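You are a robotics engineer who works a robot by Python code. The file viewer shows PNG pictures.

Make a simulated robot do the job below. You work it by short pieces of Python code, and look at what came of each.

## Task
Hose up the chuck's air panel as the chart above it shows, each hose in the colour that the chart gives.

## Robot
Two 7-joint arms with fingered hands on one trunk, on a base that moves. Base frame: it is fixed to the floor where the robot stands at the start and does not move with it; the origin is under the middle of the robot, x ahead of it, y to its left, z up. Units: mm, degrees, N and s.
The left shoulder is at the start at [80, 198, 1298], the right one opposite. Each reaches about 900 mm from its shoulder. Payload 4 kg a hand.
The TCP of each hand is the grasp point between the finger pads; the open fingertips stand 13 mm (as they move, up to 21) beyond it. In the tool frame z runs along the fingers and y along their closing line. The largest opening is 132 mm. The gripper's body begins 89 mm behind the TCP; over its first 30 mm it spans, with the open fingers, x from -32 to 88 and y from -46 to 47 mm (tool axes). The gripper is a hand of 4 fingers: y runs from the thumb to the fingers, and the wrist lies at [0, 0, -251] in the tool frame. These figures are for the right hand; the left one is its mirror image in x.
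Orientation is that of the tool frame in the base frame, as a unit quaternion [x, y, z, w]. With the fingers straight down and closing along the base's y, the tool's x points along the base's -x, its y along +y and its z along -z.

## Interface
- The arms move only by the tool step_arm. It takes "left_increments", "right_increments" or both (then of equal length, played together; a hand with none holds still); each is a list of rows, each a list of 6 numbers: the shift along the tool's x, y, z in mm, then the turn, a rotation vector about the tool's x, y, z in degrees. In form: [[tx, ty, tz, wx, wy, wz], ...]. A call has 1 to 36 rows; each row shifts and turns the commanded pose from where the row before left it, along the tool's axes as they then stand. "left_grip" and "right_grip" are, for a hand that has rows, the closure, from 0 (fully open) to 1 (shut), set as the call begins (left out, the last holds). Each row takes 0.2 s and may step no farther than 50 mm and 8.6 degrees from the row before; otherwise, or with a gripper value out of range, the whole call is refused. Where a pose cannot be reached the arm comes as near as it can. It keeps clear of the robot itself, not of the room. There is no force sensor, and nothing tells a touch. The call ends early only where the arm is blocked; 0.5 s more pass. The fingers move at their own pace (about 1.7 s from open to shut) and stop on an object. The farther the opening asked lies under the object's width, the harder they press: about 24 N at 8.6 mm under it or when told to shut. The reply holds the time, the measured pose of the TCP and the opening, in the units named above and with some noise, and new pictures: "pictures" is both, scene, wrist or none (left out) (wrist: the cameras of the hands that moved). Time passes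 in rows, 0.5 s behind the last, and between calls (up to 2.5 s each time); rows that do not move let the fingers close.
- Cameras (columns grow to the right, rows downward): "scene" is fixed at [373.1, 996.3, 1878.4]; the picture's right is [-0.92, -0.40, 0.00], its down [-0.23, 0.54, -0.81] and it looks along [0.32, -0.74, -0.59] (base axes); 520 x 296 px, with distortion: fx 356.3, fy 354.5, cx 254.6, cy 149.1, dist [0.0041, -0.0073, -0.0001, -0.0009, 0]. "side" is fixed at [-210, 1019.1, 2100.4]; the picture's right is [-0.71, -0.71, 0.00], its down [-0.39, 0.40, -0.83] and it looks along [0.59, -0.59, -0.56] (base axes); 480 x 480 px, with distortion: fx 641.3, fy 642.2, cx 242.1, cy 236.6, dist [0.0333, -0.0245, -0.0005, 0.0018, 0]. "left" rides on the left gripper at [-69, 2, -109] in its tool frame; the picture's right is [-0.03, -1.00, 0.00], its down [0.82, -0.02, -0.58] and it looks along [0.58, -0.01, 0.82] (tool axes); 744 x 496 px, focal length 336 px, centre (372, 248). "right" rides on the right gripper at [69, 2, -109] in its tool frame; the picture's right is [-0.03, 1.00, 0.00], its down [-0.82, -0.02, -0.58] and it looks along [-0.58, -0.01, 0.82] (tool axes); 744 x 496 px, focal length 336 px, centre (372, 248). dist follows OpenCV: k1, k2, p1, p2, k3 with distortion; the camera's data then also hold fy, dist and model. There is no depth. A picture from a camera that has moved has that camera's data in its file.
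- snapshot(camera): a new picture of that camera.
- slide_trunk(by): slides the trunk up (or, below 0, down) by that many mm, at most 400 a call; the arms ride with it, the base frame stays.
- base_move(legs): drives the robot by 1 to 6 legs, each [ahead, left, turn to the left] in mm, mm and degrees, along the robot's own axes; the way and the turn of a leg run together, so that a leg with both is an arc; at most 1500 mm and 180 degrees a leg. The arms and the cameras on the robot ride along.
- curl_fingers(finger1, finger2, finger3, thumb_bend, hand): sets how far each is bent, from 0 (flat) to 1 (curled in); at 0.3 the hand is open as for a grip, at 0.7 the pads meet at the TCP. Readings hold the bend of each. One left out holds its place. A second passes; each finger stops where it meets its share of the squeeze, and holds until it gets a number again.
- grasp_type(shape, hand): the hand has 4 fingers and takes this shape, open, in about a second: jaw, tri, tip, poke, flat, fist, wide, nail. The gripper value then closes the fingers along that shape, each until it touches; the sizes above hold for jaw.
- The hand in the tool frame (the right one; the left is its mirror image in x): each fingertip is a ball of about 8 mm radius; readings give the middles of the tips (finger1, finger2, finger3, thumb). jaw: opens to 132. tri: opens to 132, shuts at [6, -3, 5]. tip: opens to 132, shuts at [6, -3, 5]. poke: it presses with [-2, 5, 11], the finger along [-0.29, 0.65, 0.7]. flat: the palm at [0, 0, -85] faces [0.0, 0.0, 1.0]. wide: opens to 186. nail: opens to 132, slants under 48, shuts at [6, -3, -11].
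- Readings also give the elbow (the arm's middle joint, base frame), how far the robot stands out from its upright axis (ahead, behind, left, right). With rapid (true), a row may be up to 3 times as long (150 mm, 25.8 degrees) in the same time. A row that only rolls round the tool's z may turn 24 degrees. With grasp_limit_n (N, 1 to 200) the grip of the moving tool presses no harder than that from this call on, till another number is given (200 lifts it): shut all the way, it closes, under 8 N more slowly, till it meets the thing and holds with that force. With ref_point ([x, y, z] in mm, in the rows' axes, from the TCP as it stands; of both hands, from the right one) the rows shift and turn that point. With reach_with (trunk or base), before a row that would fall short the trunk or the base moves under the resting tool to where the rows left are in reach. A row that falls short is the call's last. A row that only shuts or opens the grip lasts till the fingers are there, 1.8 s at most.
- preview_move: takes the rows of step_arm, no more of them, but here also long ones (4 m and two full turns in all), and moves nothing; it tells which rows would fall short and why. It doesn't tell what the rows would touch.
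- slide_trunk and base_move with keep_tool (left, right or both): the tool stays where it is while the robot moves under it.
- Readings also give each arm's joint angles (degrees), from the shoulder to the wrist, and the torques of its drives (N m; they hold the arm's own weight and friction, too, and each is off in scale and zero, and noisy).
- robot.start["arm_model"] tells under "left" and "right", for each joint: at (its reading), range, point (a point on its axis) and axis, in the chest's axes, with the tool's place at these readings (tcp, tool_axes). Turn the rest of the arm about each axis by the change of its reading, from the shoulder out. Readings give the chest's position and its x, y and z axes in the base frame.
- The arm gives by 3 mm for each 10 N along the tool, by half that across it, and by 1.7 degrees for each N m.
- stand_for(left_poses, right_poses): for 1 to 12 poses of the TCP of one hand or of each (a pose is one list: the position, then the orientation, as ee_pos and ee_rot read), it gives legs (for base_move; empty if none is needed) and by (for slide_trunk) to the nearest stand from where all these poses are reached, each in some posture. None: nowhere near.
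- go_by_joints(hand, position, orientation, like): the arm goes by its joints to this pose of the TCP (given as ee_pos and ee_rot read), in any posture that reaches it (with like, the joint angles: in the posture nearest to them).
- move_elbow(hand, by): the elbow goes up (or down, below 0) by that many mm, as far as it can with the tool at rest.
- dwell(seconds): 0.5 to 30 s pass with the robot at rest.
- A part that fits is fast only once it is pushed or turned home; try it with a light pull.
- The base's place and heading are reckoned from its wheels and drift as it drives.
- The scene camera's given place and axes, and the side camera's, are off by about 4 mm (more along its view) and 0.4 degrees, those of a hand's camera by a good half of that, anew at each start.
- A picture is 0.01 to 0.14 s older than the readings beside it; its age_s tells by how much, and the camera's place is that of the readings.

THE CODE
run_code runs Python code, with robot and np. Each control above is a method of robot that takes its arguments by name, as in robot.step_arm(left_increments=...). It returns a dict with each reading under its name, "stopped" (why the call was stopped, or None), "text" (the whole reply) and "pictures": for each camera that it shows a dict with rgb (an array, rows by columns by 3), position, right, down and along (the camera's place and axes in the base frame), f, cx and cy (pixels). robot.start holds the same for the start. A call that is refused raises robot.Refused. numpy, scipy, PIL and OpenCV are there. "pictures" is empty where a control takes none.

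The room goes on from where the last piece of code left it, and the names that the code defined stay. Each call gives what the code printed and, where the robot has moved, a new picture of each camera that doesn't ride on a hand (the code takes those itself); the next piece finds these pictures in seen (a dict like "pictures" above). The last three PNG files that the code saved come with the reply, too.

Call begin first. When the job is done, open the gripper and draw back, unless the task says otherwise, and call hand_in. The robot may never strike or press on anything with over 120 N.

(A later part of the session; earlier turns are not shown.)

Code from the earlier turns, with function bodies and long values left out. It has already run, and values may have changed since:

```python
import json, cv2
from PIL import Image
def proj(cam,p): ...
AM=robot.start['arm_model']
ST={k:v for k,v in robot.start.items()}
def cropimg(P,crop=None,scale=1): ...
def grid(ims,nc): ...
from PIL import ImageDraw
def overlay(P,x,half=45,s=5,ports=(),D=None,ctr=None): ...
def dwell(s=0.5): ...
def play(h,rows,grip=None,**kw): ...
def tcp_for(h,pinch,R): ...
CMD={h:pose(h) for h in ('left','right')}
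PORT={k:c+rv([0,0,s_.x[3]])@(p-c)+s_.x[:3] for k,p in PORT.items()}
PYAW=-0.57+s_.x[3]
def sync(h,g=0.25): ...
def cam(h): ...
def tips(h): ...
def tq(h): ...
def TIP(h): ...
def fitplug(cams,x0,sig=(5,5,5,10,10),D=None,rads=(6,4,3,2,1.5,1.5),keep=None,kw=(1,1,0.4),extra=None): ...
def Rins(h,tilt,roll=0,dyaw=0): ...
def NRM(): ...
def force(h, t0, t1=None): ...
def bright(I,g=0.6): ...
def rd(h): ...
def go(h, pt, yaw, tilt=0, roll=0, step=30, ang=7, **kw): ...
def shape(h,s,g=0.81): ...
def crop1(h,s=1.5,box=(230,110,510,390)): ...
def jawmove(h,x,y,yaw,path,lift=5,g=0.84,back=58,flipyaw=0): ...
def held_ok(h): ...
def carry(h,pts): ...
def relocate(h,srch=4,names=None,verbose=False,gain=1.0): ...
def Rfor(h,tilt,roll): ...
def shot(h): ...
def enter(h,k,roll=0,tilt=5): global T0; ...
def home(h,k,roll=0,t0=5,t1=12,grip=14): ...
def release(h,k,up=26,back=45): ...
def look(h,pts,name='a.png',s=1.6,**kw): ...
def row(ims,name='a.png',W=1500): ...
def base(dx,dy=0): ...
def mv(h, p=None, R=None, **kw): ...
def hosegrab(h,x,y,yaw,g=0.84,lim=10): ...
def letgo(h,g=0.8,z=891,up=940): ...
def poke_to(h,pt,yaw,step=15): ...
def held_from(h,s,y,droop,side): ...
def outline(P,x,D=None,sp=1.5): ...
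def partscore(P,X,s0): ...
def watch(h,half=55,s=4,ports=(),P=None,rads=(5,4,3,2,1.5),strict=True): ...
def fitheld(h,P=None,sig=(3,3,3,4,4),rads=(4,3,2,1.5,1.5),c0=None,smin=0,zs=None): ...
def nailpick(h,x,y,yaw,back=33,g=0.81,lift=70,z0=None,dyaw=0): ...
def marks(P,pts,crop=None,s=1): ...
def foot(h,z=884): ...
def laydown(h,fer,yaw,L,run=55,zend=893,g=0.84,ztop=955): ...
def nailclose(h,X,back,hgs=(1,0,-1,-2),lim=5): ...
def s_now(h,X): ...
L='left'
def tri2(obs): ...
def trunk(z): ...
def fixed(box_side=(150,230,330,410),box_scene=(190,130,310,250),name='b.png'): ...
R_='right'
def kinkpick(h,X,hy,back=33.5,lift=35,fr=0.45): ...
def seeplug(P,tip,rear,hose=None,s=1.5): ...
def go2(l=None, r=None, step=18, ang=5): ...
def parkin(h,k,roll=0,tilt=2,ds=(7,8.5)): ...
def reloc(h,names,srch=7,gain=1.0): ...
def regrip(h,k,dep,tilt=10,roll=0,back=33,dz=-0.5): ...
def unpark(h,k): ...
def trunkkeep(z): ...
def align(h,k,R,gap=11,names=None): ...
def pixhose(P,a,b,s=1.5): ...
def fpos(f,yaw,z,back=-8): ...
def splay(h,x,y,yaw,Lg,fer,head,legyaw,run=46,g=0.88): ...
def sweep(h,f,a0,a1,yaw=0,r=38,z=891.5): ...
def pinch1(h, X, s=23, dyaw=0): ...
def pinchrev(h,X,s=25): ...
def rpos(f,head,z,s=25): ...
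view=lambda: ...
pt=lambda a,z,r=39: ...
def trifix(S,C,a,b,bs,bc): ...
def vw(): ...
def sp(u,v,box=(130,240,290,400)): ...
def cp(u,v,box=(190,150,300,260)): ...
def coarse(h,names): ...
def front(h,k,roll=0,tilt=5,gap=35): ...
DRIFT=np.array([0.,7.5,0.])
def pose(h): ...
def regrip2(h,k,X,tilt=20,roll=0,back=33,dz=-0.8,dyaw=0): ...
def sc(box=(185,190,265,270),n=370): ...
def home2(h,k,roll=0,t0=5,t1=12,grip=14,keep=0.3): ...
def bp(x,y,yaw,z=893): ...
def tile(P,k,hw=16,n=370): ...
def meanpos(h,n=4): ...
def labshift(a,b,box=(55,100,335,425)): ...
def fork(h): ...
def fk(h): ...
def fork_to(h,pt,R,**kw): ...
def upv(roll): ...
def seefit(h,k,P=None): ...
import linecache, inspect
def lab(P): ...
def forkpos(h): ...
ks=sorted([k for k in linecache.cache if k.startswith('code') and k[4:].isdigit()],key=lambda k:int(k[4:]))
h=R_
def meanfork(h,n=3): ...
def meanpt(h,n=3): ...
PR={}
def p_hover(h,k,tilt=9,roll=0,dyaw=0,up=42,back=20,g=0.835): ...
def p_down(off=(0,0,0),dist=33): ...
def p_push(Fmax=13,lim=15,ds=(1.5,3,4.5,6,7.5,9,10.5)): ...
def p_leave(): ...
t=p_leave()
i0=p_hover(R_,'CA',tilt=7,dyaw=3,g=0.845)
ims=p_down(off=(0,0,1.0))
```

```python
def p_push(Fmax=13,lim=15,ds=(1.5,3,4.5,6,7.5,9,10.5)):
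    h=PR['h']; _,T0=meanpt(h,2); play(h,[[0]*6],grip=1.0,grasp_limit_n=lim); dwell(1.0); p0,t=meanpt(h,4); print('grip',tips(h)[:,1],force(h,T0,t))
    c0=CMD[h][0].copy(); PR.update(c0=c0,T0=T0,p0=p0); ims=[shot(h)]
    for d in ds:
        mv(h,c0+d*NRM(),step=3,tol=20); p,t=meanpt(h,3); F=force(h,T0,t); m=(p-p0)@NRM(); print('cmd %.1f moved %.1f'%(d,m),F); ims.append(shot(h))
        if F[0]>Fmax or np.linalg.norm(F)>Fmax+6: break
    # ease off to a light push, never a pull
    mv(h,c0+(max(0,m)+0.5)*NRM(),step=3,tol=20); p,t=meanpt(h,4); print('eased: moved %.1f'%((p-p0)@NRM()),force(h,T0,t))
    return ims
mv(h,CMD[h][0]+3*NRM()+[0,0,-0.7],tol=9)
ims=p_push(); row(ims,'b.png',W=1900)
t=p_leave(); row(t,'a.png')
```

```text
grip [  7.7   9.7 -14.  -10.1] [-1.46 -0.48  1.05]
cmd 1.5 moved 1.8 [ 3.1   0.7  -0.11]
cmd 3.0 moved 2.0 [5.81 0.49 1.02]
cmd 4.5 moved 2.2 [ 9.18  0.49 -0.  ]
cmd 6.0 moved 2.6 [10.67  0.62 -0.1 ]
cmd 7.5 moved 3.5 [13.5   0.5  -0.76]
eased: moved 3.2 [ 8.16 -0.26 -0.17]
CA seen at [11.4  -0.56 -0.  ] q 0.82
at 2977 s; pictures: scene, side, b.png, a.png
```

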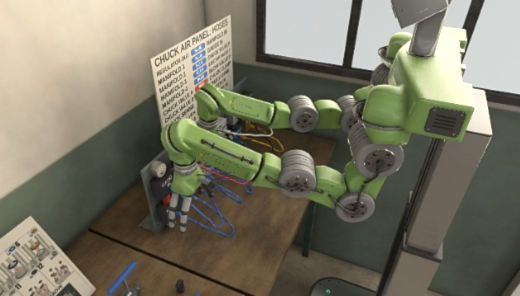

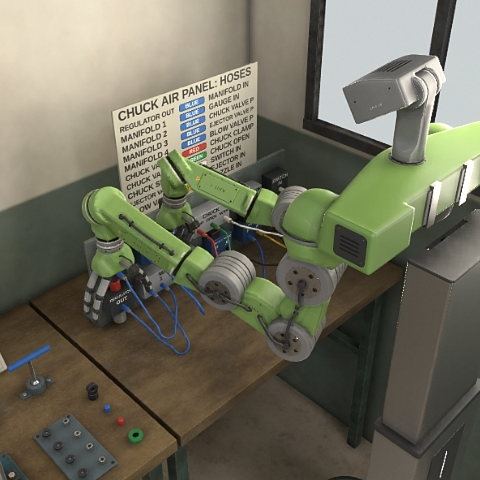

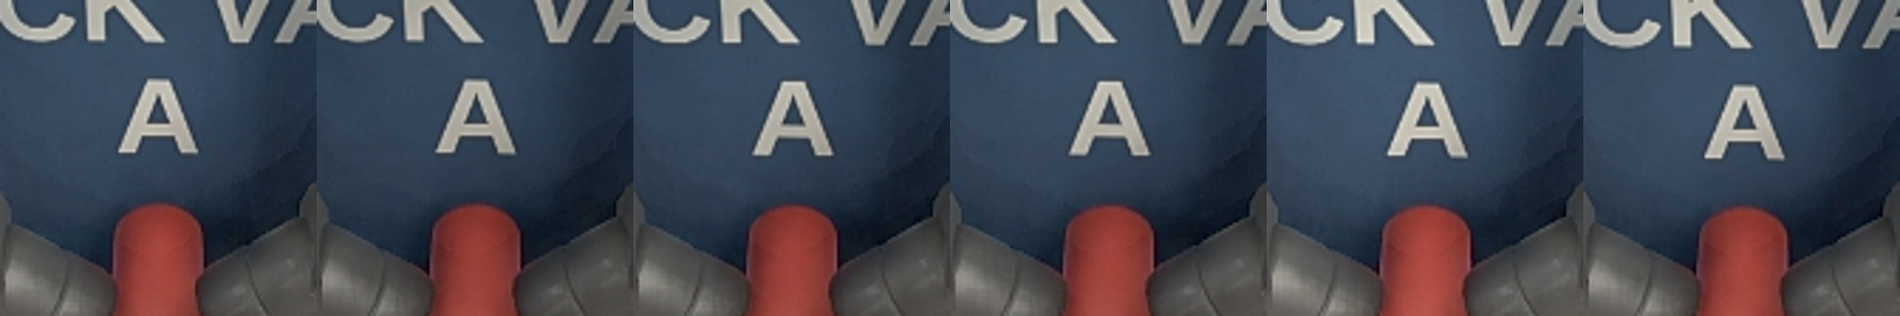

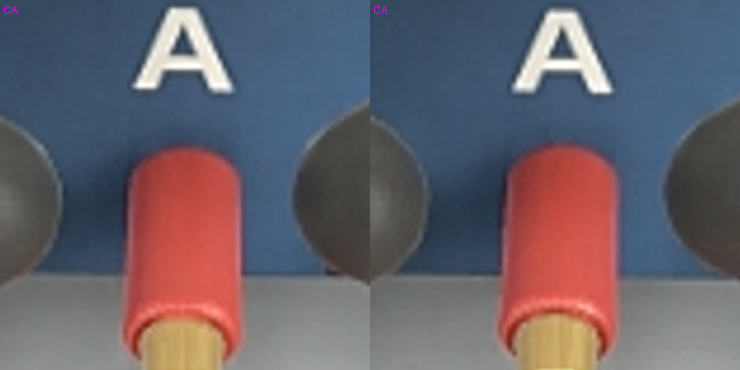

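```python
def tshift(a,b,box,m=10):
    A=cv2.resize(a[box[0]:box[1],box[2]:box[3]],None,fx=6,fy=6,interpolation=cv2.INTER_CUBIC); B=cv2.resize(b[box[0]-m:box[1]+m,box[2]-m:box[3]+m],None,fx=6,fy=6,interpolation=cv2.INTER_CUBIC)
    r=cv2.matchTemplate(B,A,cv2.TM_CCOEFF_NORMED); y,x=np.unravel_index(r.argmax(),r.shape); return np.array([y/6-m,x/6-m])
def p_push(Fmax=19,lim=22,ds=(2,4,6,7.5,9,10.5,12,13.5,15)):
    h=PR['h']; _,T0=meanpt(h,2); play(h,[[0]*6],grip=1.0,grasp_limit_n=lim); dwell(1.0); p0,t=meanpt(h,4); print('grip',tips(h)[:,1],force(h,T0,t))
    c0=CMD[h][0].copy(); PR.update(c0=c0,T0=T0,p0=p0); P0=cam(h); a=P0['rgb'].astype(np.float32); ims=[bright(cropimg(P0,(316,125,428,237),3),0.75)]
    u,v=proj(P0,PR['X'][:3]-13*NRM()+6.5*np.array(-P0['down'])*0.75); u=int(u);v=int(v); bl=(v-52,v-14,u-30,u+30); bp=(v-5,v+9,u-17,u+17)
    Dw=ImageDraw.Draw(ims[0])
    for b in (bl,bp): Dw.rectangle([(b[2]-316)*3,(b[0]-125)*3,(b[3]-316)*3,(b[1]-125)*3],outline='magenta')
    def meas():
        P=cam(h); b=P['rgb'].astype(np.float32); ims.append(bright(cropimg(P,(316,125,428,237),3),0.75)); l=tshift(a,b,bl); p=tshift(a,b,bp); return 'label %.1f plug %.1f px'%(l[0],p[0])
    for d in ds:
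        mv(h,c0+d*NRM(),step=3,tol=20); p,t=meanpt(h,3); F=force(h,T0,t); m=(p-p0)@NRM(); print('cmd %.1f moved %.1f'%(d,m),F,meas())
        if F[0]>Fmax or np.linalg.norm(F)>Fmax+6 or m>8: break
    # ease off to a light push, never a pull
    mv(h,c0+(max(0,m)+0.3)*NRM(),step=3,tol=20); p,t=meanpt(h,4); print('eased: moved %.1f'%((p-p0)@NRM()),force(h,T0,t),meas())
    return ims
i0=p_hover(R_,'CP',tilt=7,dyaw=2,g=0.845); ims=p_down(off=(0,0,0.3),dist=30); row([i0]+ims,'c.png')
ims=p_push(); row(ims,'b.png',W=1900)
t=p_leave(); row(t,'a.png')
```

```text
CP seen at [11.2  -0.91 -0.  ] q 0.75
down [-0.25 -0.76 -0.55]
grip [  9.9  12.8 -10.6  -7.3] [0.31 2.21 3.96]
cmd 2.0 moved 0.1 [1.63 1.22 3.96] label 0.0 plug 0.0 px
cmd 4.0 moved 0.5 [7.02 1.69 3.77] label 1.2 plug 0.7 px
cmd 6.0 moved 2.5 [9.38 2.38 2.37] label 0.5 plug 0.2 px
cmd 7.5 moved 2.6 [9.85 1.7  3.41] label 1.0 plug 0.5 px
cmd 9.0 moved 2.5 [12.34  0.92  2.72] label 1.0 plug 0.5 px
NOTE ['right hand out of reach, approached as far as the arm can: row 1 (row 1: the arm is stretched; short by 4.0 mm and 0.0 degrees)']
Traceback (most recent call last):
  File "code363", line 20, in <module>
    ims=p_push(); row(ims,'b.png',W=1900)
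  File "code363", line 14, in p_push
    mv(h,c0+d*NRM(),step=3,tol=20); p,t=meanpt(h,3); F=force(h,T0,t); m=(p-p0)@NRM(); print('cmd %.1f moved %.1f'%(d,m),F,meas())
    ~~^^^^^^^^^^^^^^^^^^^^^^^^^^^^
  File "code72", line 16, in mv
    return mv_old(h,p,R,**kw)
  File "code58", line 11, in mv
    if res.get('short') and strict: raise RuntimeError('fell short')
                                    ^^^^^^^^^^^^^^^^^^^^^^^^^^^^^^^^
RuntimeError: fell short
at 2995 s; pictures: scene, side, c.png
```

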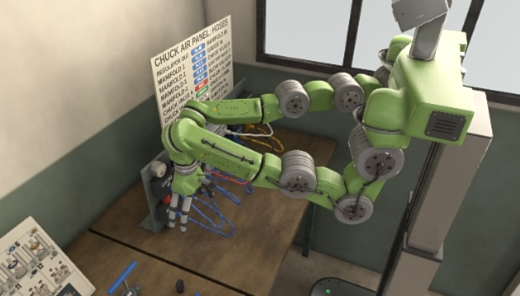

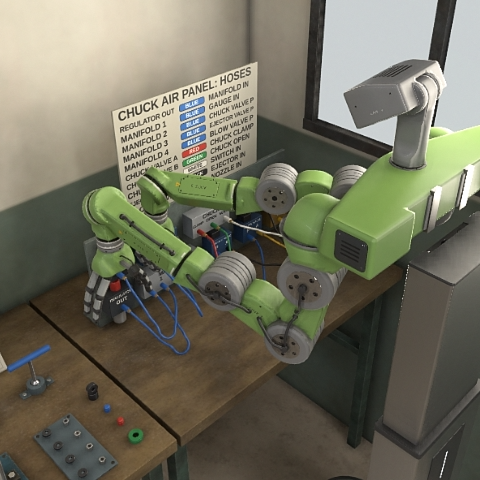

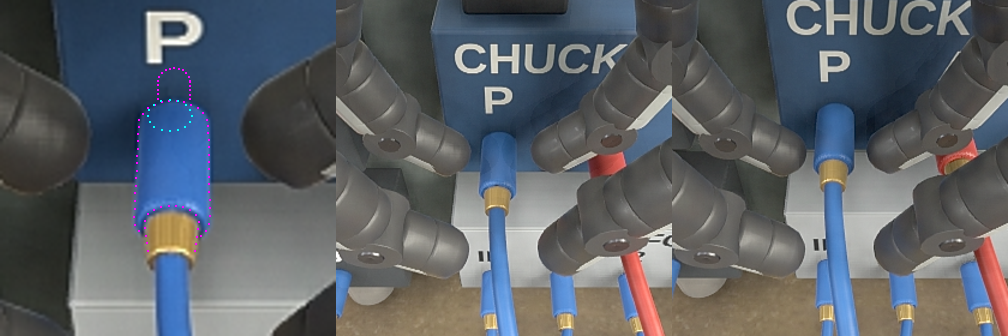

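```python
h=R_; print(force(h,PR['T0']))
t=p_leave(); row(t,'a.png')
print(ST['robot x, y, heading'],ST['chest position'],ST['stands out'],DRIFT)
print(np.round(ST['right_joint angles']),np.round(ST['left_joint angles']))
print(AM['right']['range'])
```

```text
[11.87  0.82  3.14]
CP seen at [ 5.81  0.79 -0.01] q 0.80
[302.2, 45.6, 0.3] [307.0, 45.3, 1380.3] [655.0, 275.0, 447.0, 290.0] [1.5 7.5 0. ]
[-35.  63.  10.  37. 128. 132.  74.] [ 21.   9.  94.  14. 110. 160.  -1.]
[[-107.0, 107.0], [-66.0, 124.0], [-26.0, 95.0], [2.0, 147.0], [-164.0, 164.0], [-164.0, 164.0], [-172.0, 172.0]]
at 3000 s; pictures: scene, side, a.png
```

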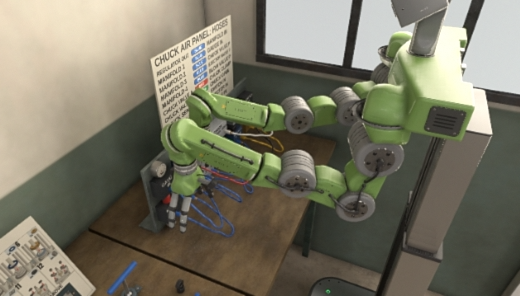

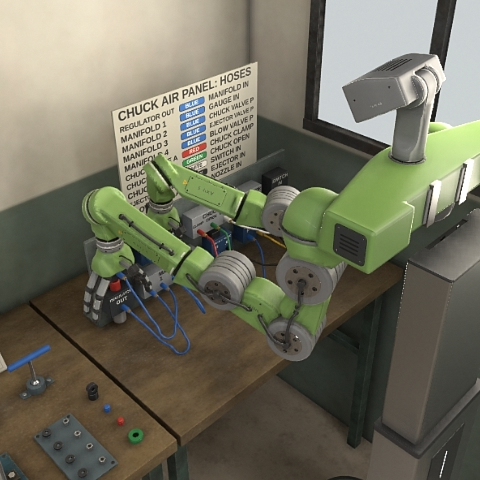

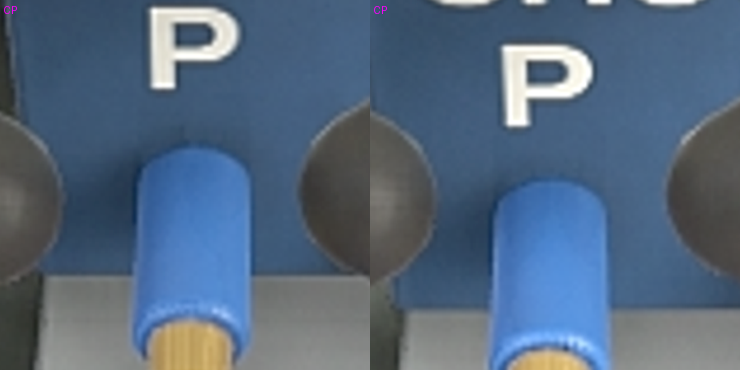

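```python
def resync(h,n=5):
    ps=[]
    for i in range(n): play(h,[[0]*6]); ps.append(pose(h)[0])
    d=np.mean(ps,0)-CMD[h][0]; CMD[h]=(np.mean(ps,0),CMD[h][1]); sync(h,0.2); print(h,'resync',d)
resync(R_)
go(R_,[895,150,1128],0,7,step=20); go(R_,[880,-90,1130],0,7,step=30)
shape(L,'jaw',0.835); go(L,[890,300,1128],0,7,step=25); resync(L)
i0=p_hover(L,'GA',tilt=7,dyaw=0,g=0.835); ims=p_down(off=(0,0,0.3),dist=30); row([i0]+ims,'c.png')
```

```text
right resync [ 4.71 -0.78  1.16]
left resync [-0.79  1.42  0.34]
GA seen at [10.42  0.67 -0.  ] q 0.79
down [ 1.44 -0.39 -0.38]
at 3016 s; pictures: scene, side, c.png
```

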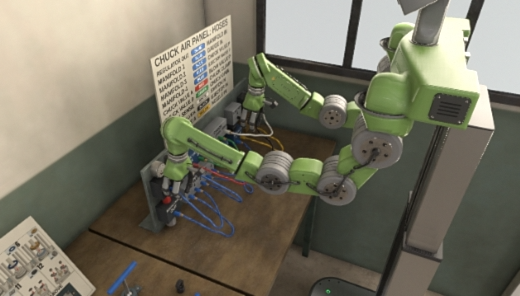

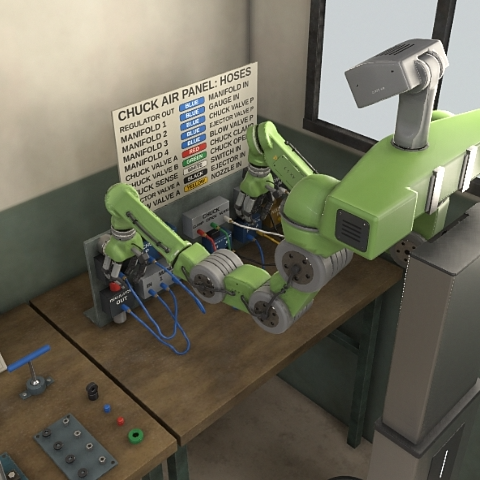

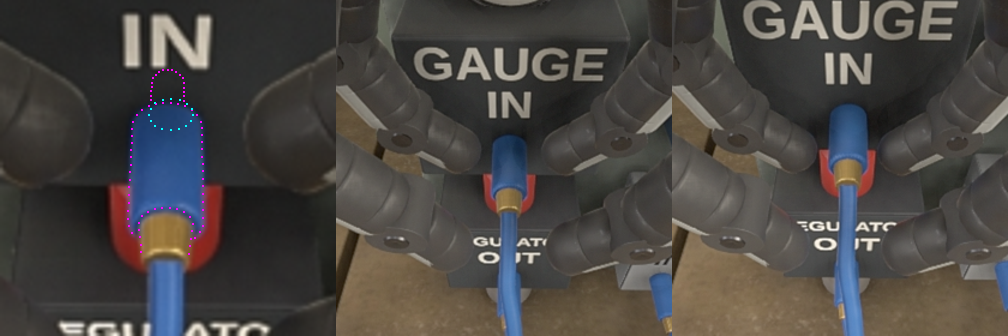

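```python
ims=p_push(Fmax=11.5,lim=20,ds=(2,4,5.5,7,8.5,10)); row(ims,'b.png',W=1900)
t=p_leave(); row(t,'a.png')
```

```text
grip [  5.8  12.2 -11.7  -4.4] [-0.5   0.12  1.31]
cmd 2.0 moved -0.3 [2.7  0.58 1.26] label 0.7 plug 0.3 px
cmd 4.0 moved 0.2 [6.56 0.39 1.74] label 0.8 plug 0.8 px
cmd 5.5 moved -0.3 [ 8.28 -0.43  1.63] label 1.0 plug 1.0 px
cmd 7.0 moved -0.0 [10.9  -0.45  1.63] label 1.5 plug 1.3 px
cmd 8.5 moved 2.3 [12.96 -0.91  2.21] label 3.0 plug 2.8 px
eased: moved 1.3 [ 3.65 -0.82  2.19] label 2.7 plug 2.2 px
GA seen at [10.97  1.45 -0.  ] q 0.82
at 3032 s; pictures: scene, side, b.png, a.png
```

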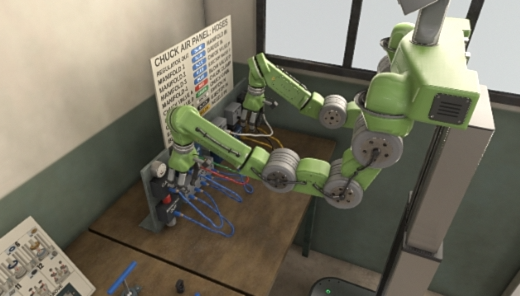

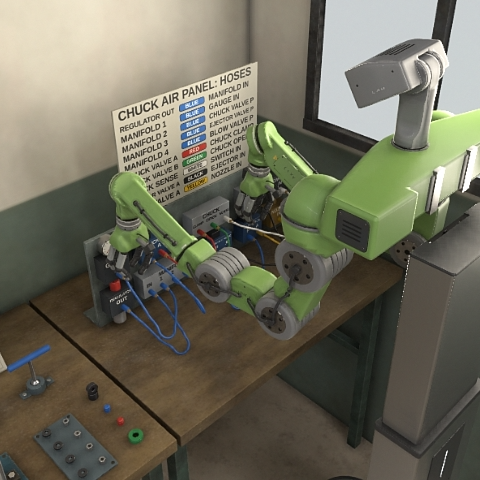

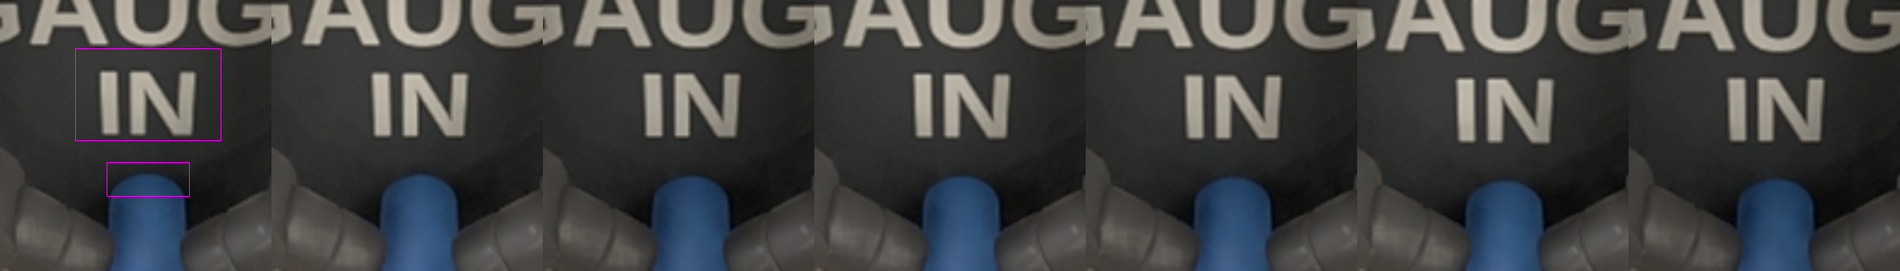

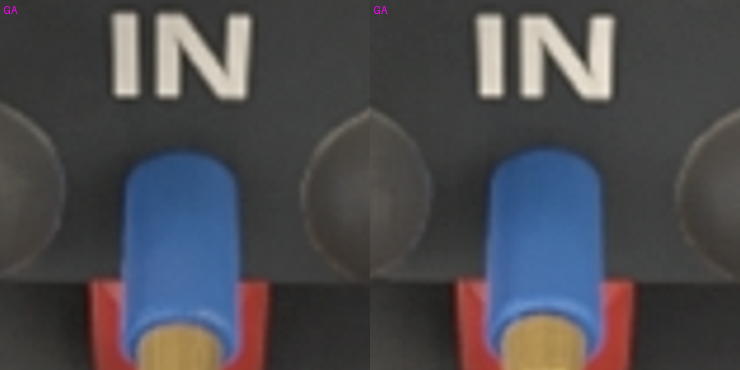

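```python
row([tile(PR['P'],'GA',40,740),tile(PR['P2'],'GA',40,740)],'a.png')
for P in (PR['P'],PR['P2']):
    X,q=fitplug([P],np.r_[PORT['GA']+11*NRM(),PYAW,0],sig=(3,3,.1,5,8),keep=lambda ci,P,l,u:l[:,0]<-13,rads=(8,6,4,3,2,1.5)); print(X[:3]-PORT['GA'],X[3:],q)
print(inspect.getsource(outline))
# find the earlier notes on how the plug behaves
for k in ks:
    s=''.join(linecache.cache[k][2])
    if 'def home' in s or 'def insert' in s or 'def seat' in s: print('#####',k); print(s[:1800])
```

```text
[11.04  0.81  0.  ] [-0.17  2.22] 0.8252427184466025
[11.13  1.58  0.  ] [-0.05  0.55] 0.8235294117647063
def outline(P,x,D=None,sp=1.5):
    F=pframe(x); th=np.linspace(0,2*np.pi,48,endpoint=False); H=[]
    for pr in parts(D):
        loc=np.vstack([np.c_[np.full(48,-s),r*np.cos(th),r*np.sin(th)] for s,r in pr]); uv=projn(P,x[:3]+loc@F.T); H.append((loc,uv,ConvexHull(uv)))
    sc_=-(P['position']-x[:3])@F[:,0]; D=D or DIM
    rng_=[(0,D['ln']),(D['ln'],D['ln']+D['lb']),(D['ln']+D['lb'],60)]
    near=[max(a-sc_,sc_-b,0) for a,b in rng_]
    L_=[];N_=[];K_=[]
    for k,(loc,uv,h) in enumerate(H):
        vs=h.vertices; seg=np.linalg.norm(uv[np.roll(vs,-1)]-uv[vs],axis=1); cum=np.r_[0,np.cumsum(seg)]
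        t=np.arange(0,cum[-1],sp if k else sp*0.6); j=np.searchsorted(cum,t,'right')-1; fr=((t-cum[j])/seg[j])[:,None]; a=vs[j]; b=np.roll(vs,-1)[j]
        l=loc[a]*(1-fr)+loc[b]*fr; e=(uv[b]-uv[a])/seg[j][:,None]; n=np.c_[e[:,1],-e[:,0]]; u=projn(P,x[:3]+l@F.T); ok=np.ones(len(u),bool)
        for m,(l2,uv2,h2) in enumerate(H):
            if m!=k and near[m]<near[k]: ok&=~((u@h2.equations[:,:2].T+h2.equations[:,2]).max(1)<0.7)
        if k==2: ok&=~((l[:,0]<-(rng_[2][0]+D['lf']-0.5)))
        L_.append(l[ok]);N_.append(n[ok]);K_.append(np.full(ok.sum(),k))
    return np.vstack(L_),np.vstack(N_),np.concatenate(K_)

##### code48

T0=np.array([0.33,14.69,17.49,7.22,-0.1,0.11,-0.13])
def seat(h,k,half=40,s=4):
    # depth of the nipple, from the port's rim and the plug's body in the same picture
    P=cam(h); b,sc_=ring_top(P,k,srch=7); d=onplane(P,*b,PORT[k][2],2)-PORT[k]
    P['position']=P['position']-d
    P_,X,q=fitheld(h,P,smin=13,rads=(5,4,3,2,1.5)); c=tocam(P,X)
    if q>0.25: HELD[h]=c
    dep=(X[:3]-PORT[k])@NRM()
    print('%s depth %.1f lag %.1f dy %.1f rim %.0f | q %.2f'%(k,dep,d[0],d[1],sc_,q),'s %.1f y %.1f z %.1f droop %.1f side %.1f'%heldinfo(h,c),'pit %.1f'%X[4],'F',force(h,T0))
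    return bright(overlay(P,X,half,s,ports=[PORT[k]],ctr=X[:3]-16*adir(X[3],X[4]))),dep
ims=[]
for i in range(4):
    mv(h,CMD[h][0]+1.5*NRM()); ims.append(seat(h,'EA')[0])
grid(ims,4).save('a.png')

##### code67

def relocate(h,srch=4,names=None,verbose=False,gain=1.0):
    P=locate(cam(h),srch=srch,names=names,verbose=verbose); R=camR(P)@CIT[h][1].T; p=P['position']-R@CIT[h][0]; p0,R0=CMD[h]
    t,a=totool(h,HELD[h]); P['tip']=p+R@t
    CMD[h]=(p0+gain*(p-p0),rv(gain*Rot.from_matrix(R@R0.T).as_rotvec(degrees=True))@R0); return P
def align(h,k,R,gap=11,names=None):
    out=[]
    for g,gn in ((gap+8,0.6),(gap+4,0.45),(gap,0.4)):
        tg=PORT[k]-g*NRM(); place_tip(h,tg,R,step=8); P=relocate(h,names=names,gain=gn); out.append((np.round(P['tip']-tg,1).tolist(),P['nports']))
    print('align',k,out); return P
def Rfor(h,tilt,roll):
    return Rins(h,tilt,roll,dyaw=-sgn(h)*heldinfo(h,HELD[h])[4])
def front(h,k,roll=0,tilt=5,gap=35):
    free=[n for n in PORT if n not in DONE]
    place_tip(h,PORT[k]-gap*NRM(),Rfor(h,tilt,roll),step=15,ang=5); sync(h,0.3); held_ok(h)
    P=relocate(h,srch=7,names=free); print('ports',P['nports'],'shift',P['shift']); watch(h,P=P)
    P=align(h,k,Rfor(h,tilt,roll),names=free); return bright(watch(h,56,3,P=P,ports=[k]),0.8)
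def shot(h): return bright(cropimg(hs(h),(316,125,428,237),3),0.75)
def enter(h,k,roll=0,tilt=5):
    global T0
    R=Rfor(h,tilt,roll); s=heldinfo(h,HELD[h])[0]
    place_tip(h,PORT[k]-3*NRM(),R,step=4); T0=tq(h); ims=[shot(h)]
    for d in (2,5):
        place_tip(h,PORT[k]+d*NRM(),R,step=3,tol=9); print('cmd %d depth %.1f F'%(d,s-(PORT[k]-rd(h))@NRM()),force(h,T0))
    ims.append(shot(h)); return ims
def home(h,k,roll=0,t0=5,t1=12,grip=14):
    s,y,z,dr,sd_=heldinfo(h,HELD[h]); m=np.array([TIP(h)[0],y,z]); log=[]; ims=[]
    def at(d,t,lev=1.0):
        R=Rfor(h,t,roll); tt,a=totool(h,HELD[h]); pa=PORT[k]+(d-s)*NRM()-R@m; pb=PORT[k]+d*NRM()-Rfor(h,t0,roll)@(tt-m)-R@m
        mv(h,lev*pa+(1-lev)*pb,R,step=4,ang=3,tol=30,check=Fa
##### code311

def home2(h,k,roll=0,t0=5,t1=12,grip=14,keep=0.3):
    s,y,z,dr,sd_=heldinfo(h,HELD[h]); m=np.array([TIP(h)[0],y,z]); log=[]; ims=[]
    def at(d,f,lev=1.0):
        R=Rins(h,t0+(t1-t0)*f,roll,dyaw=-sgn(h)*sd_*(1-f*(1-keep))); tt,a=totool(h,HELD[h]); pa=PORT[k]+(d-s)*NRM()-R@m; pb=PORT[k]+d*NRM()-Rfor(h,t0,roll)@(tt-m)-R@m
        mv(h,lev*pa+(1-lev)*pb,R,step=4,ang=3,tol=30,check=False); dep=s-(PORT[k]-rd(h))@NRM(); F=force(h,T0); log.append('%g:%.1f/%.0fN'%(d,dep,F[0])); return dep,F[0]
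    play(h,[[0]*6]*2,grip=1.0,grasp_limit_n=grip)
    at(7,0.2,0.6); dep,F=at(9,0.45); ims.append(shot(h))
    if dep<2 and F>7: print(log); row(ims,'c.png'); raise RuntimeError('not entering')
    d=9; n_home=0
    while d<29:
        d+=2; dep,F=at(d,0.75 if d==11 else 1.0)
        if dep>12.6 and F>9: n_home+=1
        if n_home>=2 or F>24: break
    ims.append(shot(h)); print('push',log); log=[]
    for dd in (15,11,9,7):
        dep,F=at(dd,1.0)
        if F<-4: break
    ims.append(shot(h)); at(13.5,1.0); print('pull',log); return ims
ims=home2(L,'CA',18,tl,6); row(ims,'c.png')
at 3032 s; pictures: a.png
```

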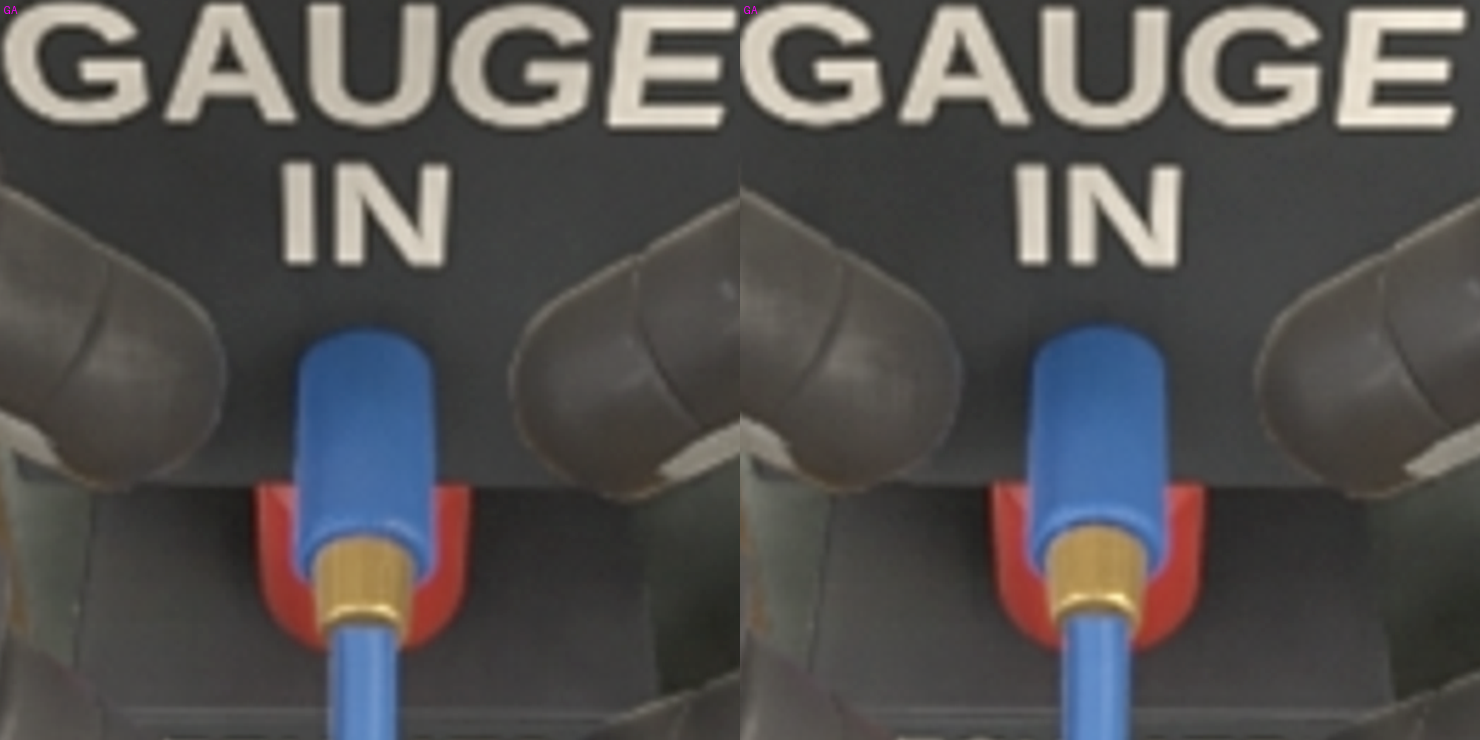

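```python
HV=[]
go(L,[880,290,1135],0,5,step=25); shape(L,'jaw',0.0)
go(L,[840,230,1140],-45,0,step=30); HV.append(cam(L))
go(L,[850,170,1140],-85,0,step=30); HV.append(cam(L))
go(L,[780,130,1140],-45,0,step=30); HV.append(cam(L))
go(L,[770,120,1140],0,0,step=30); HV.append(cam(L))
go(L,[840,100,1140],0,0,step=30); HV.append(cam(L))
go(L,[860,300,1135],-70,0,step=30); HV.append(cam(L))
shape(R_,'jaw',0.0)
go(R_,[830,-40,1138],45,0,step=30); HV.append(cam(R_))
go(R_,[850,-30,1138],85,0,step=30); HV.append(cam(R_))
go(R_,[780,30,1138],10,0,step=30); HV.append(cam(R_))
ims=[Image.fromarray(P['rgb']) for P in HV]
grid(ims,3).save('a.png')
```

```text
Traceback (most recent call last):
  File "code368", line 6, in <module>
    go(L,[780,130,1140],-45,0,step=30); HV.append(cam(L))
    ~~^^^^^^^^^^^^^^^^^^^^^^^^^^^^^^^^
  File "code59", line 11, in go
    mv(h,tcp_for(h,c0+(pt-c0)*f,R),R,step=step,ang=ang,**kw)
    ~~^^^^^^^^^^^^^^^^^^^^^^^^^^^^^^^^^^^^^^^^^^^^^^^^^^^^^^
  File "code72", line 16, in mv
    return mv_old(h,p,R,**kw)
  File "code58", line 7, in mv
    if 'fall short' in r_['text']: raise RuntimeError('preview: '+r_['text'].split('\n')[0]+' | to '+str(p))
                                   ^^^^^^^^^^^^^^^^^^^^^^^^^^^^^^^^^^^^^^^^^^^^^^^^^^^^^^^^^^^^^^^^^^^^^^^^^
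RuntimeError: preview: left hand would fall short: row 2, 3, 4, 5, 6 (row 2: joint 3, 6 at its end (1 is at the shoulder); short by 5.0 mm and 2.0 degrees; no clear posture reaches the last pose from here; it does with the base -71.0 mm ahead and 71.0 to the left; it does with the tool turned by [0.0, -15.0, 0.0] degrees about the base axes; with reach_with the robot looks for a place from which the rows are in reach) | to [ 767.27  142.73 1145.  ]
at 3039 s; pictures: scene, side
```

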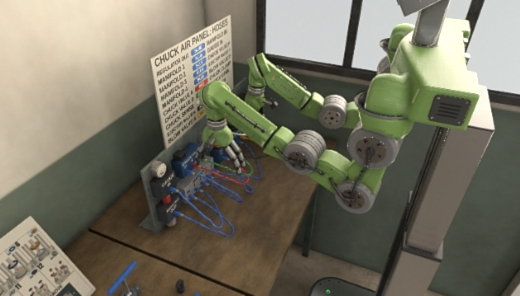

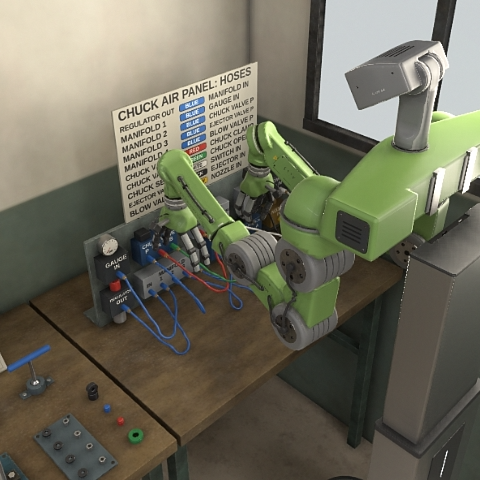

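```python
def trygo(h,*a,**k):
    try: go(h,*a,**k); HV.append(cam(h)); return True
    except RuntimeError as e: print('skip',str(e)[:90]); return False
trygo(L,[850,130,1135],-40,5,step=30)
trygo(L,[830,130,1130],0,10,step=30)
trygo(L,[860,300,1135],-70,0,step=30)
shape(R_,'jaw',0.0)
trygo(R_,[860,-40,1138],45,0,step=30)
trygo(R_,[860,-30,1138],85,0,step=30)
trygo(R_,[840,40,1130],10,10,step=30)
ims=[Image.fromarray(P['rgb']) for P in HV]
grid(ims,3).save('a.png')
```

```text
at 3054 s; pictures: scene, side
```

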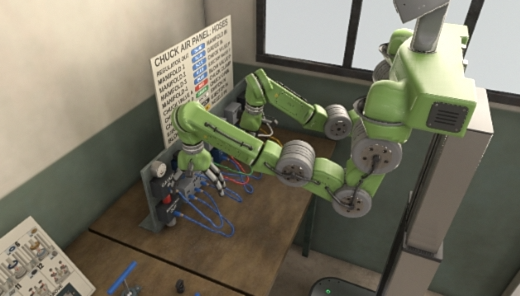

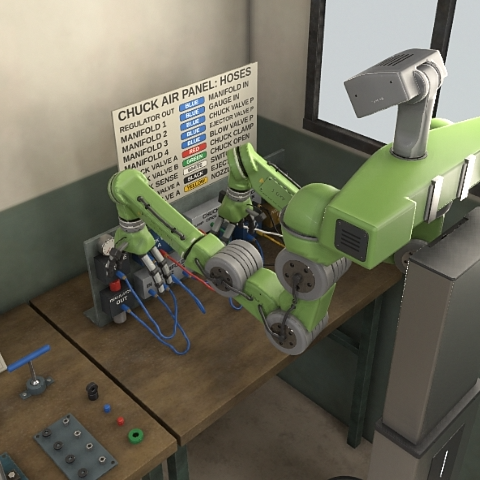

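```python
def masks(P):
    hsv=cv2.cvtColor(P['rgb'],cv2.COLOR_RGB2HSV).astype(int); H,S,V=hsv[...,0],hsv[...,1],hsv[...,2]
    return dict(red=((H<6)|(H>172))&(S>130)&(V>70),green=(H>55)&(H<80)&(S>120)&(V>55),blue=(H>100)&(H<115)&(S>130)&(V>110))
gx,gy,gz=np.meshgrid(np.arange(680,965,3.),np.arange(-110,260,3.),np.arange(930,1090,3.),indexing='ij'); G=np.c_[gx.ravel(),gy.ravel(),gz.ravel()]
HP={}
for c in ('red','green'):
    votes=np.zeros(len(G))
    for P in HV:
        m=cv2.dilate(masks(P)[c].astype(np.uint8),np.ones((3,3),np.uint8)); d=G-P['position']; z=d@P['along']; u=np.round(372+336*(d@P['right'])/z).astype(int); v=np.round(248+336*(d@P['down'])/z).astype(int)
        ok=(z>20)&(u>=0)&(u<744)&(v>=0)&(v<496); votes[ok]+=m[v[ok],u[ok]]
    HP[c]=G[votes>=4]; print(c,len(HP[c]),votes.max())
I=Image.new('RGB',(1500,900),'white'); D=ImageDraw.Draw(I)
for c in HP:
    for p in HP[c]:
        a,b=(260-p[1])*2,(990-p[0])*2; D.ellipse([a-2,b-2,a+2,b+2],fill=c)
        a,b=780+(p[0]-660)*2,(1120-p[2])*2; D.ellipse([a-2,b-2,a+2,b+2],fill=c)
        a,b=760+(260-p[1])*2,450+(1120-p[2])*2; D.ellipse([a-2,b-2,a+2,b+2],fill=c)
for y in range(-100,260,50): D.text(((260-y)*2,2),str(y),fill='black'); D.text((760+(260-y)*2,880),str(y),fill='black')
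for x in range(700,990,50): D.text((2,(990-x)*2),str(x),fill='black'); D.text((780+(x-660)*2,2),str(x),fill='black')
for z in range(950,1110,50): D.text((760,(1120-z)*2),str(z),fill='black'); D.text((760,450+(1120-z)*2),str(z),fill='black')
I.save('b.png')
g=grid([Image.fromarray(P['rgb']) for P in HV],3); g.resize((1800,int(g.height*1800/g.width))).save('a.png')
```

```text
red 3315 8.0
green 1443 8.0
at 3054 s; pictures: b.png, a.png
```

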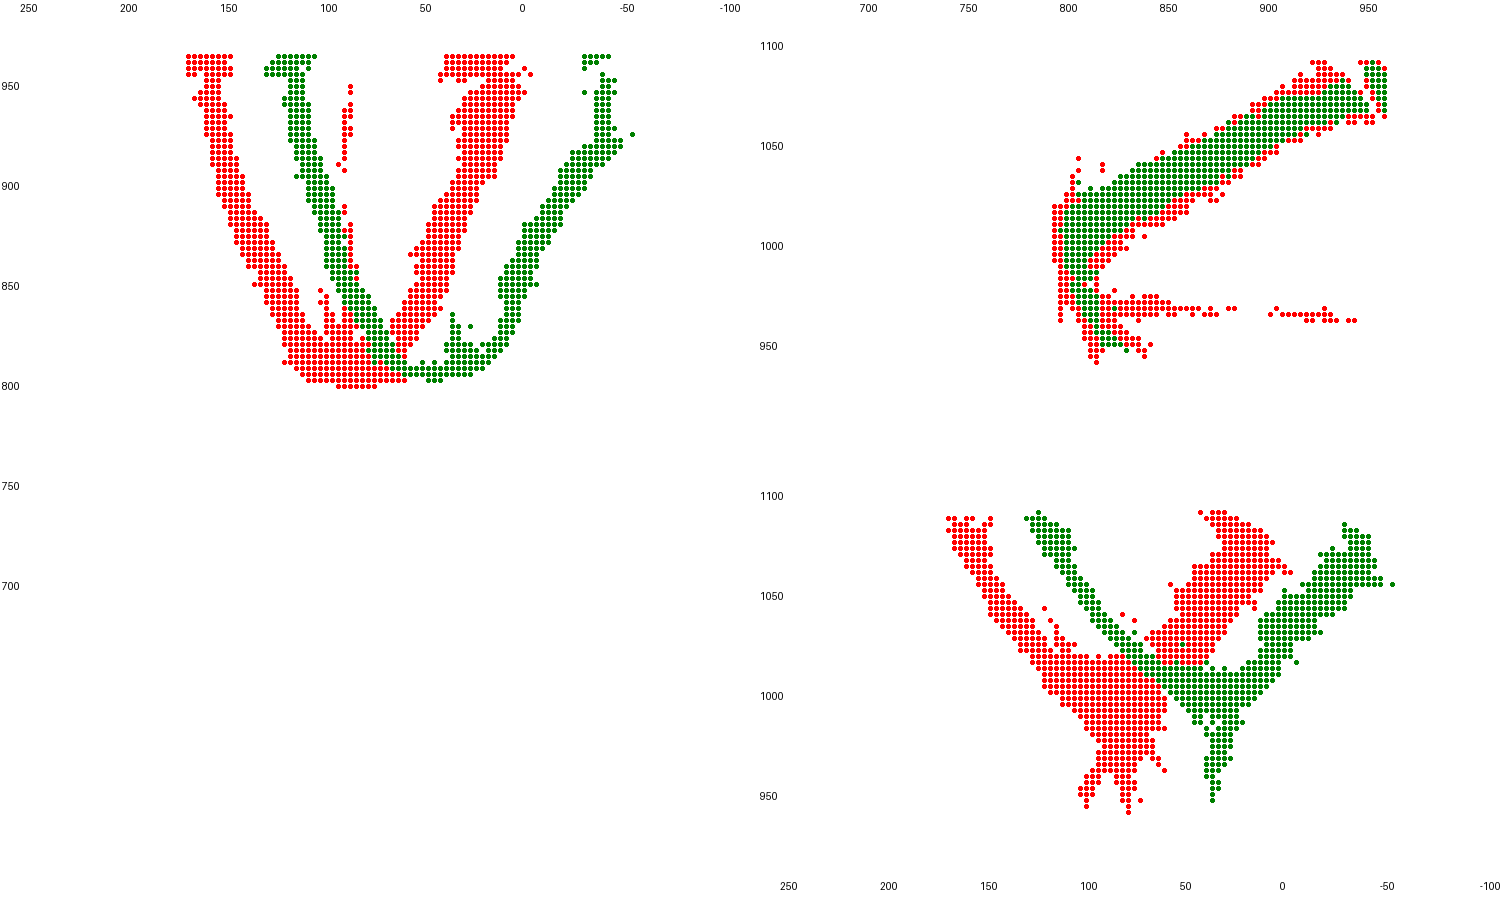

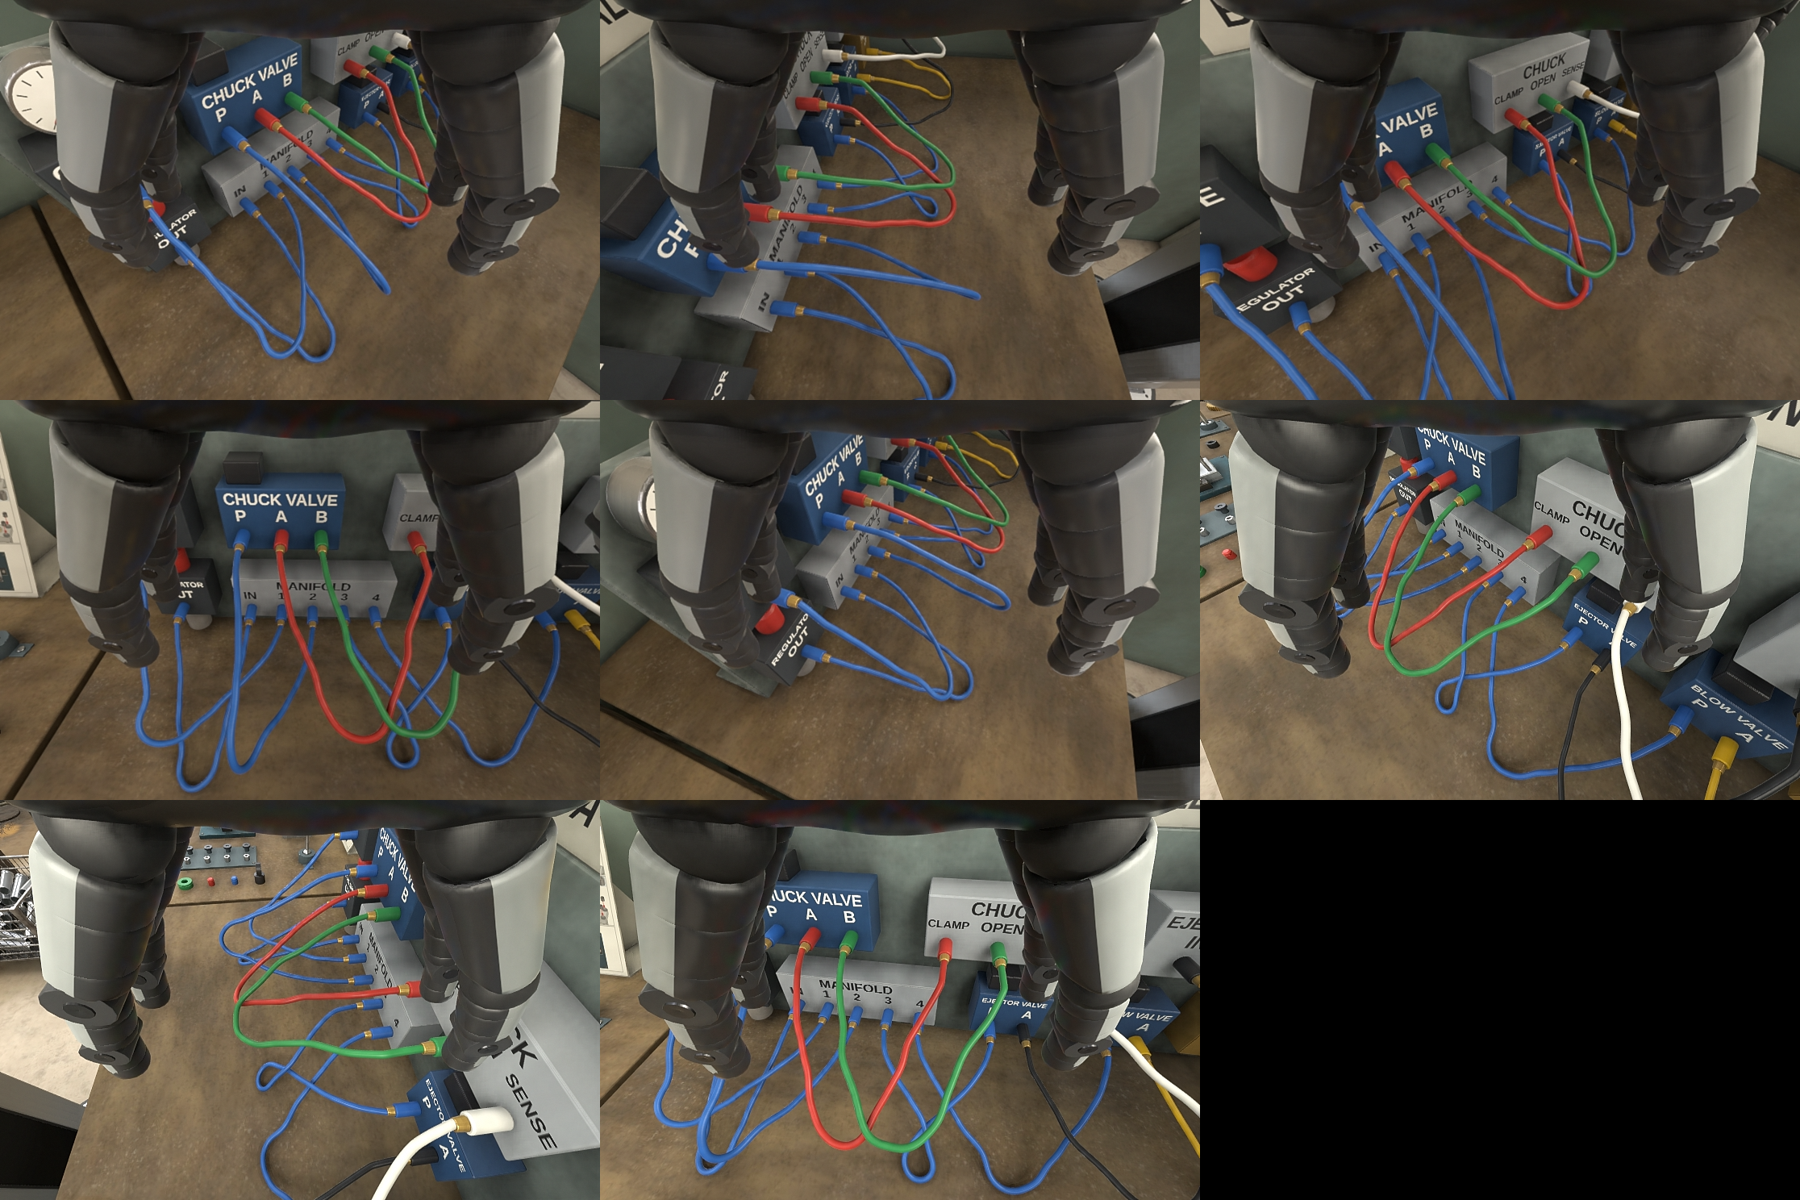

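```python
def poly(pts,n=6):
    pts=np.array(pts,float); return np.vstack([np.linspace(a,b,n,endpoint=False) for a,b in zip(pts[:-1],pts[1:])])
GR=poly([(940,113,1070),(925,113,1066),(900,103,1055),(875,95,1041),(850,85,1029),(825,74,1015),(808,60,1003),(806,45,995),(812,20,1000),(850,3,1028),(880,-7,1043),(905,-25,1056),(925,-40,1066),(940,-40,1070)])
RD=poly([(940,155,1070),(900,148,1055),(850,125,1029),(815,110,1005),(805,90,995),(820,65,1008),(850,48,1027),(900,27,1055),(925,15,1066),(940,11,1070)])
def sdbox(p,lo,hi):
    lo=np.array(lo,float);hi=np.array(hi,float); q=np.abs(p-(lo+hi)/2)-(hi-lo)/2; return np.linalg.norm(np.maximum(q,0),axis=1)+np.minimum(q.max(1),0)
def sdcap(p,a,b,r):
    a=np.array(a,float);b=np.array(b,float); t=np.clip(((p-a)@(b-a))/((b-a)@(b-a)),0,1); return np.linalg.norm(p-a-t[:,None]*(b-a),axis=1)-r
def sdhand(pw,pin,R,op=18.5):
    l=(pw-pin)@R+TIP(R_); d=[sdbox(l,(-22,-36,-190),(22,36,-99))-10,sdbox(l,(32,-22,-135),(88,22,-89))]
    for sx in (-18,18):
        for sy in (-1,1):
            d+= [sdcap(l,(sx,sy*28,-92),(sx,sy*42,-45),12),sdcap(l,(sx,sy*42,-45),(sx,sy*(op+15),-12),9.5),sdcap(l,(sx,sy*(op+15),-12),(sx,sy*op,5),8)]
    return np.min(d,0)
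def plugpts(k): return PORT[k]-np.linspace(2,34,9)[:,None]*NRM()
def evalpose(k,t,r,dy,hoses,plugs,dist=18):
    R=Rins(R_,t,r,dy); pin=PORT[k]-dist*NRM(); out={}
    for n,H in hoses.items():
        s=sdhand(H,pin,R)-3; arm=np.maximum(940-H[:,0],0)+15; i=np.argmin(s/arm); out[n]=(round(float(s[i])),int(H[i,0]),float(s[i]/arm[i]))
    for n in plugs: out[n]=round(float((sdhand(plugpts(n),pin,R)-6.5).min()),1)
    return out
res=[]
for t in range(10,40,3):
    for r in range(16,42,2):
        for dy in (-12,-6,0,6,12):
            o=evalpose('M2',t,r,dy,dict(g=GR,r=RD),['CB','CL','CA','M1','M3']); pm=min(o[n] for n in ['CB','CL','CA','M1','M3'])
            res.append((min(o['g'][2],o['r'][2])+0.1*min(pm-1,0),t,r,dy,o))
res.sort(key=lambda a:-a[0])
for a in res[:14]: print(round(a[0],2),a[1:4],{k:(v[:2] if isinstance(v,tuple) else v) for k,v in a[4].items()})
print([ (round(a[0],2),a[1:4],a[4]) for a in res if a[3]==0][:3])
```

```text
-0.88 (37, 40, -12) {'g': (-32, 866), 'r': (-24, 850), 'CB': 37.7, 'CL': 79.0, 'CA': 45.0, 'M1': -3.4, 'M3': -4.2}
-1.0 (37, 38, -12) {'g': (-34, 866), 'r': (-20, 850), 'CB': 37.2, 'CL': 78.8, 'CA': 44.4, 'M1': -3.2, 'M3': -5.1}
-1.0 (34, 40, -12) {'g': (-29, 870), 'r': (-25, 858), 'CB': 34.6, 'CL': 72.5, 'CA': 44.2, 'M1': -2.2, 'M3': -5.6}
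-1.07 (37, 36, -12) {'g': (-34, 866), 'r': (-18, 858), 'CB': 36.2, 'CL': 78.4, 'CA': 43.6, 'M1': -3.0, 'M3': -5.8}
-1.07 (37, 16, -12) {'g': (-30, 870), 'r': (-26, 875), 'CB': 35.9, 'CL': 75.8, 'CA': 31.5, 'M1': -1.0, 'M3': -6.2}
-1.12 (31, 40, -12) {'g': (-26, 875), 'r': (-26, 858), 'CB': 31.1, 'CL': 65.8, 'CA': 43.5, 'M1': -1.0, 'M3': -7.0}
-1.12 (34, 38, -12) {'g': (-32, 870), 'r': (-22, 858), 'CB': 33.2, 'CL': 72.3, 'CA': 43.4, 'M1': -2.1, 'M3': -6.4}
-1.13 (37, 34, -12) {'g': (-34, 866), 'r': (-13, 858), 'CB': 35.2, 'CL': 78.0, 'CA': 42.9, 'M1': -2.8, 'M3': -6.5}
-1.14 (34, 16, -12) {'g': (-33, 875), 'r': (-22, 875), 'CB': 30.5, 'CL': 70.5, 'CA': 27.2, 'M1': -0.4, 'M3': -6.3}
-1.14 (37, 18, -12) {'g': (-31, 870), 'r': (-23, 875), 'CB': 35.5, 'CL': 75.4, 'CA': 32.9, 'M1': -1.1, 'M3': -6.7}
-1.17 (37, 40, -6) {'g': (-24, 866), 'r': (-32, 850), 'CB': 37.3, 'CL': 70.1, 'CA': 46.5, 'M1': 0.8, 'M3': -7.7}
-1.18 (37, 32, -12) {'g': (-34, 866), 'r': (-11, 866), 'CB': 34.4, 'CL': 77.4, 'CA': 42.1, 'M1': -2.7, 'M3': -7.0}
-1.18 (37, 20, -12) {'g': (-33, 866), 'r': (-20, 875), 'CB': 34.9, 'CL': 75.2, 'CA': 34.5, 'M1': -1.4, 'M3': -7.1}
-1.2 (31, 16, -12) {'g': (-33, 883), 'r': (-20, 883), 'CB': 25.0, 'CL': 65.1, 'CA': 23.1, 'M1': 0.1, 'M3': -6.4}
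[(-1.4, (37, 16, 0), {'g': (-32, 879, -0.42242051053206003), 'r': (-12, 866, -0.14013307741487957), 'CB': 34.3, 'CL': 59.0, 'CA': 39.0, 'M1': 8.2, 'M3': -8.8}), (-1.42, (34, 16, 0), {'g': (-33, 883, -0.4585967769857487), 'r': (-12, 866, -0.1353803276996957), 'CB': 28.8, 'CL': 53.3, 'CA': 34.8, 'M1': 8.9, 'M3': -8.6}), (-1.43, (37, 40, 0), {'g': (-18, 862, -0.19233924172916175), 'r': (-29, 866, -0.3282103857546398), 'CB': 37.2, 'CL': 60.8, 'CA': 48.0, 'M1': 4.9, 'M3': -10.0})]
at 3054 s; pictures: none, as the robot has not moved
```

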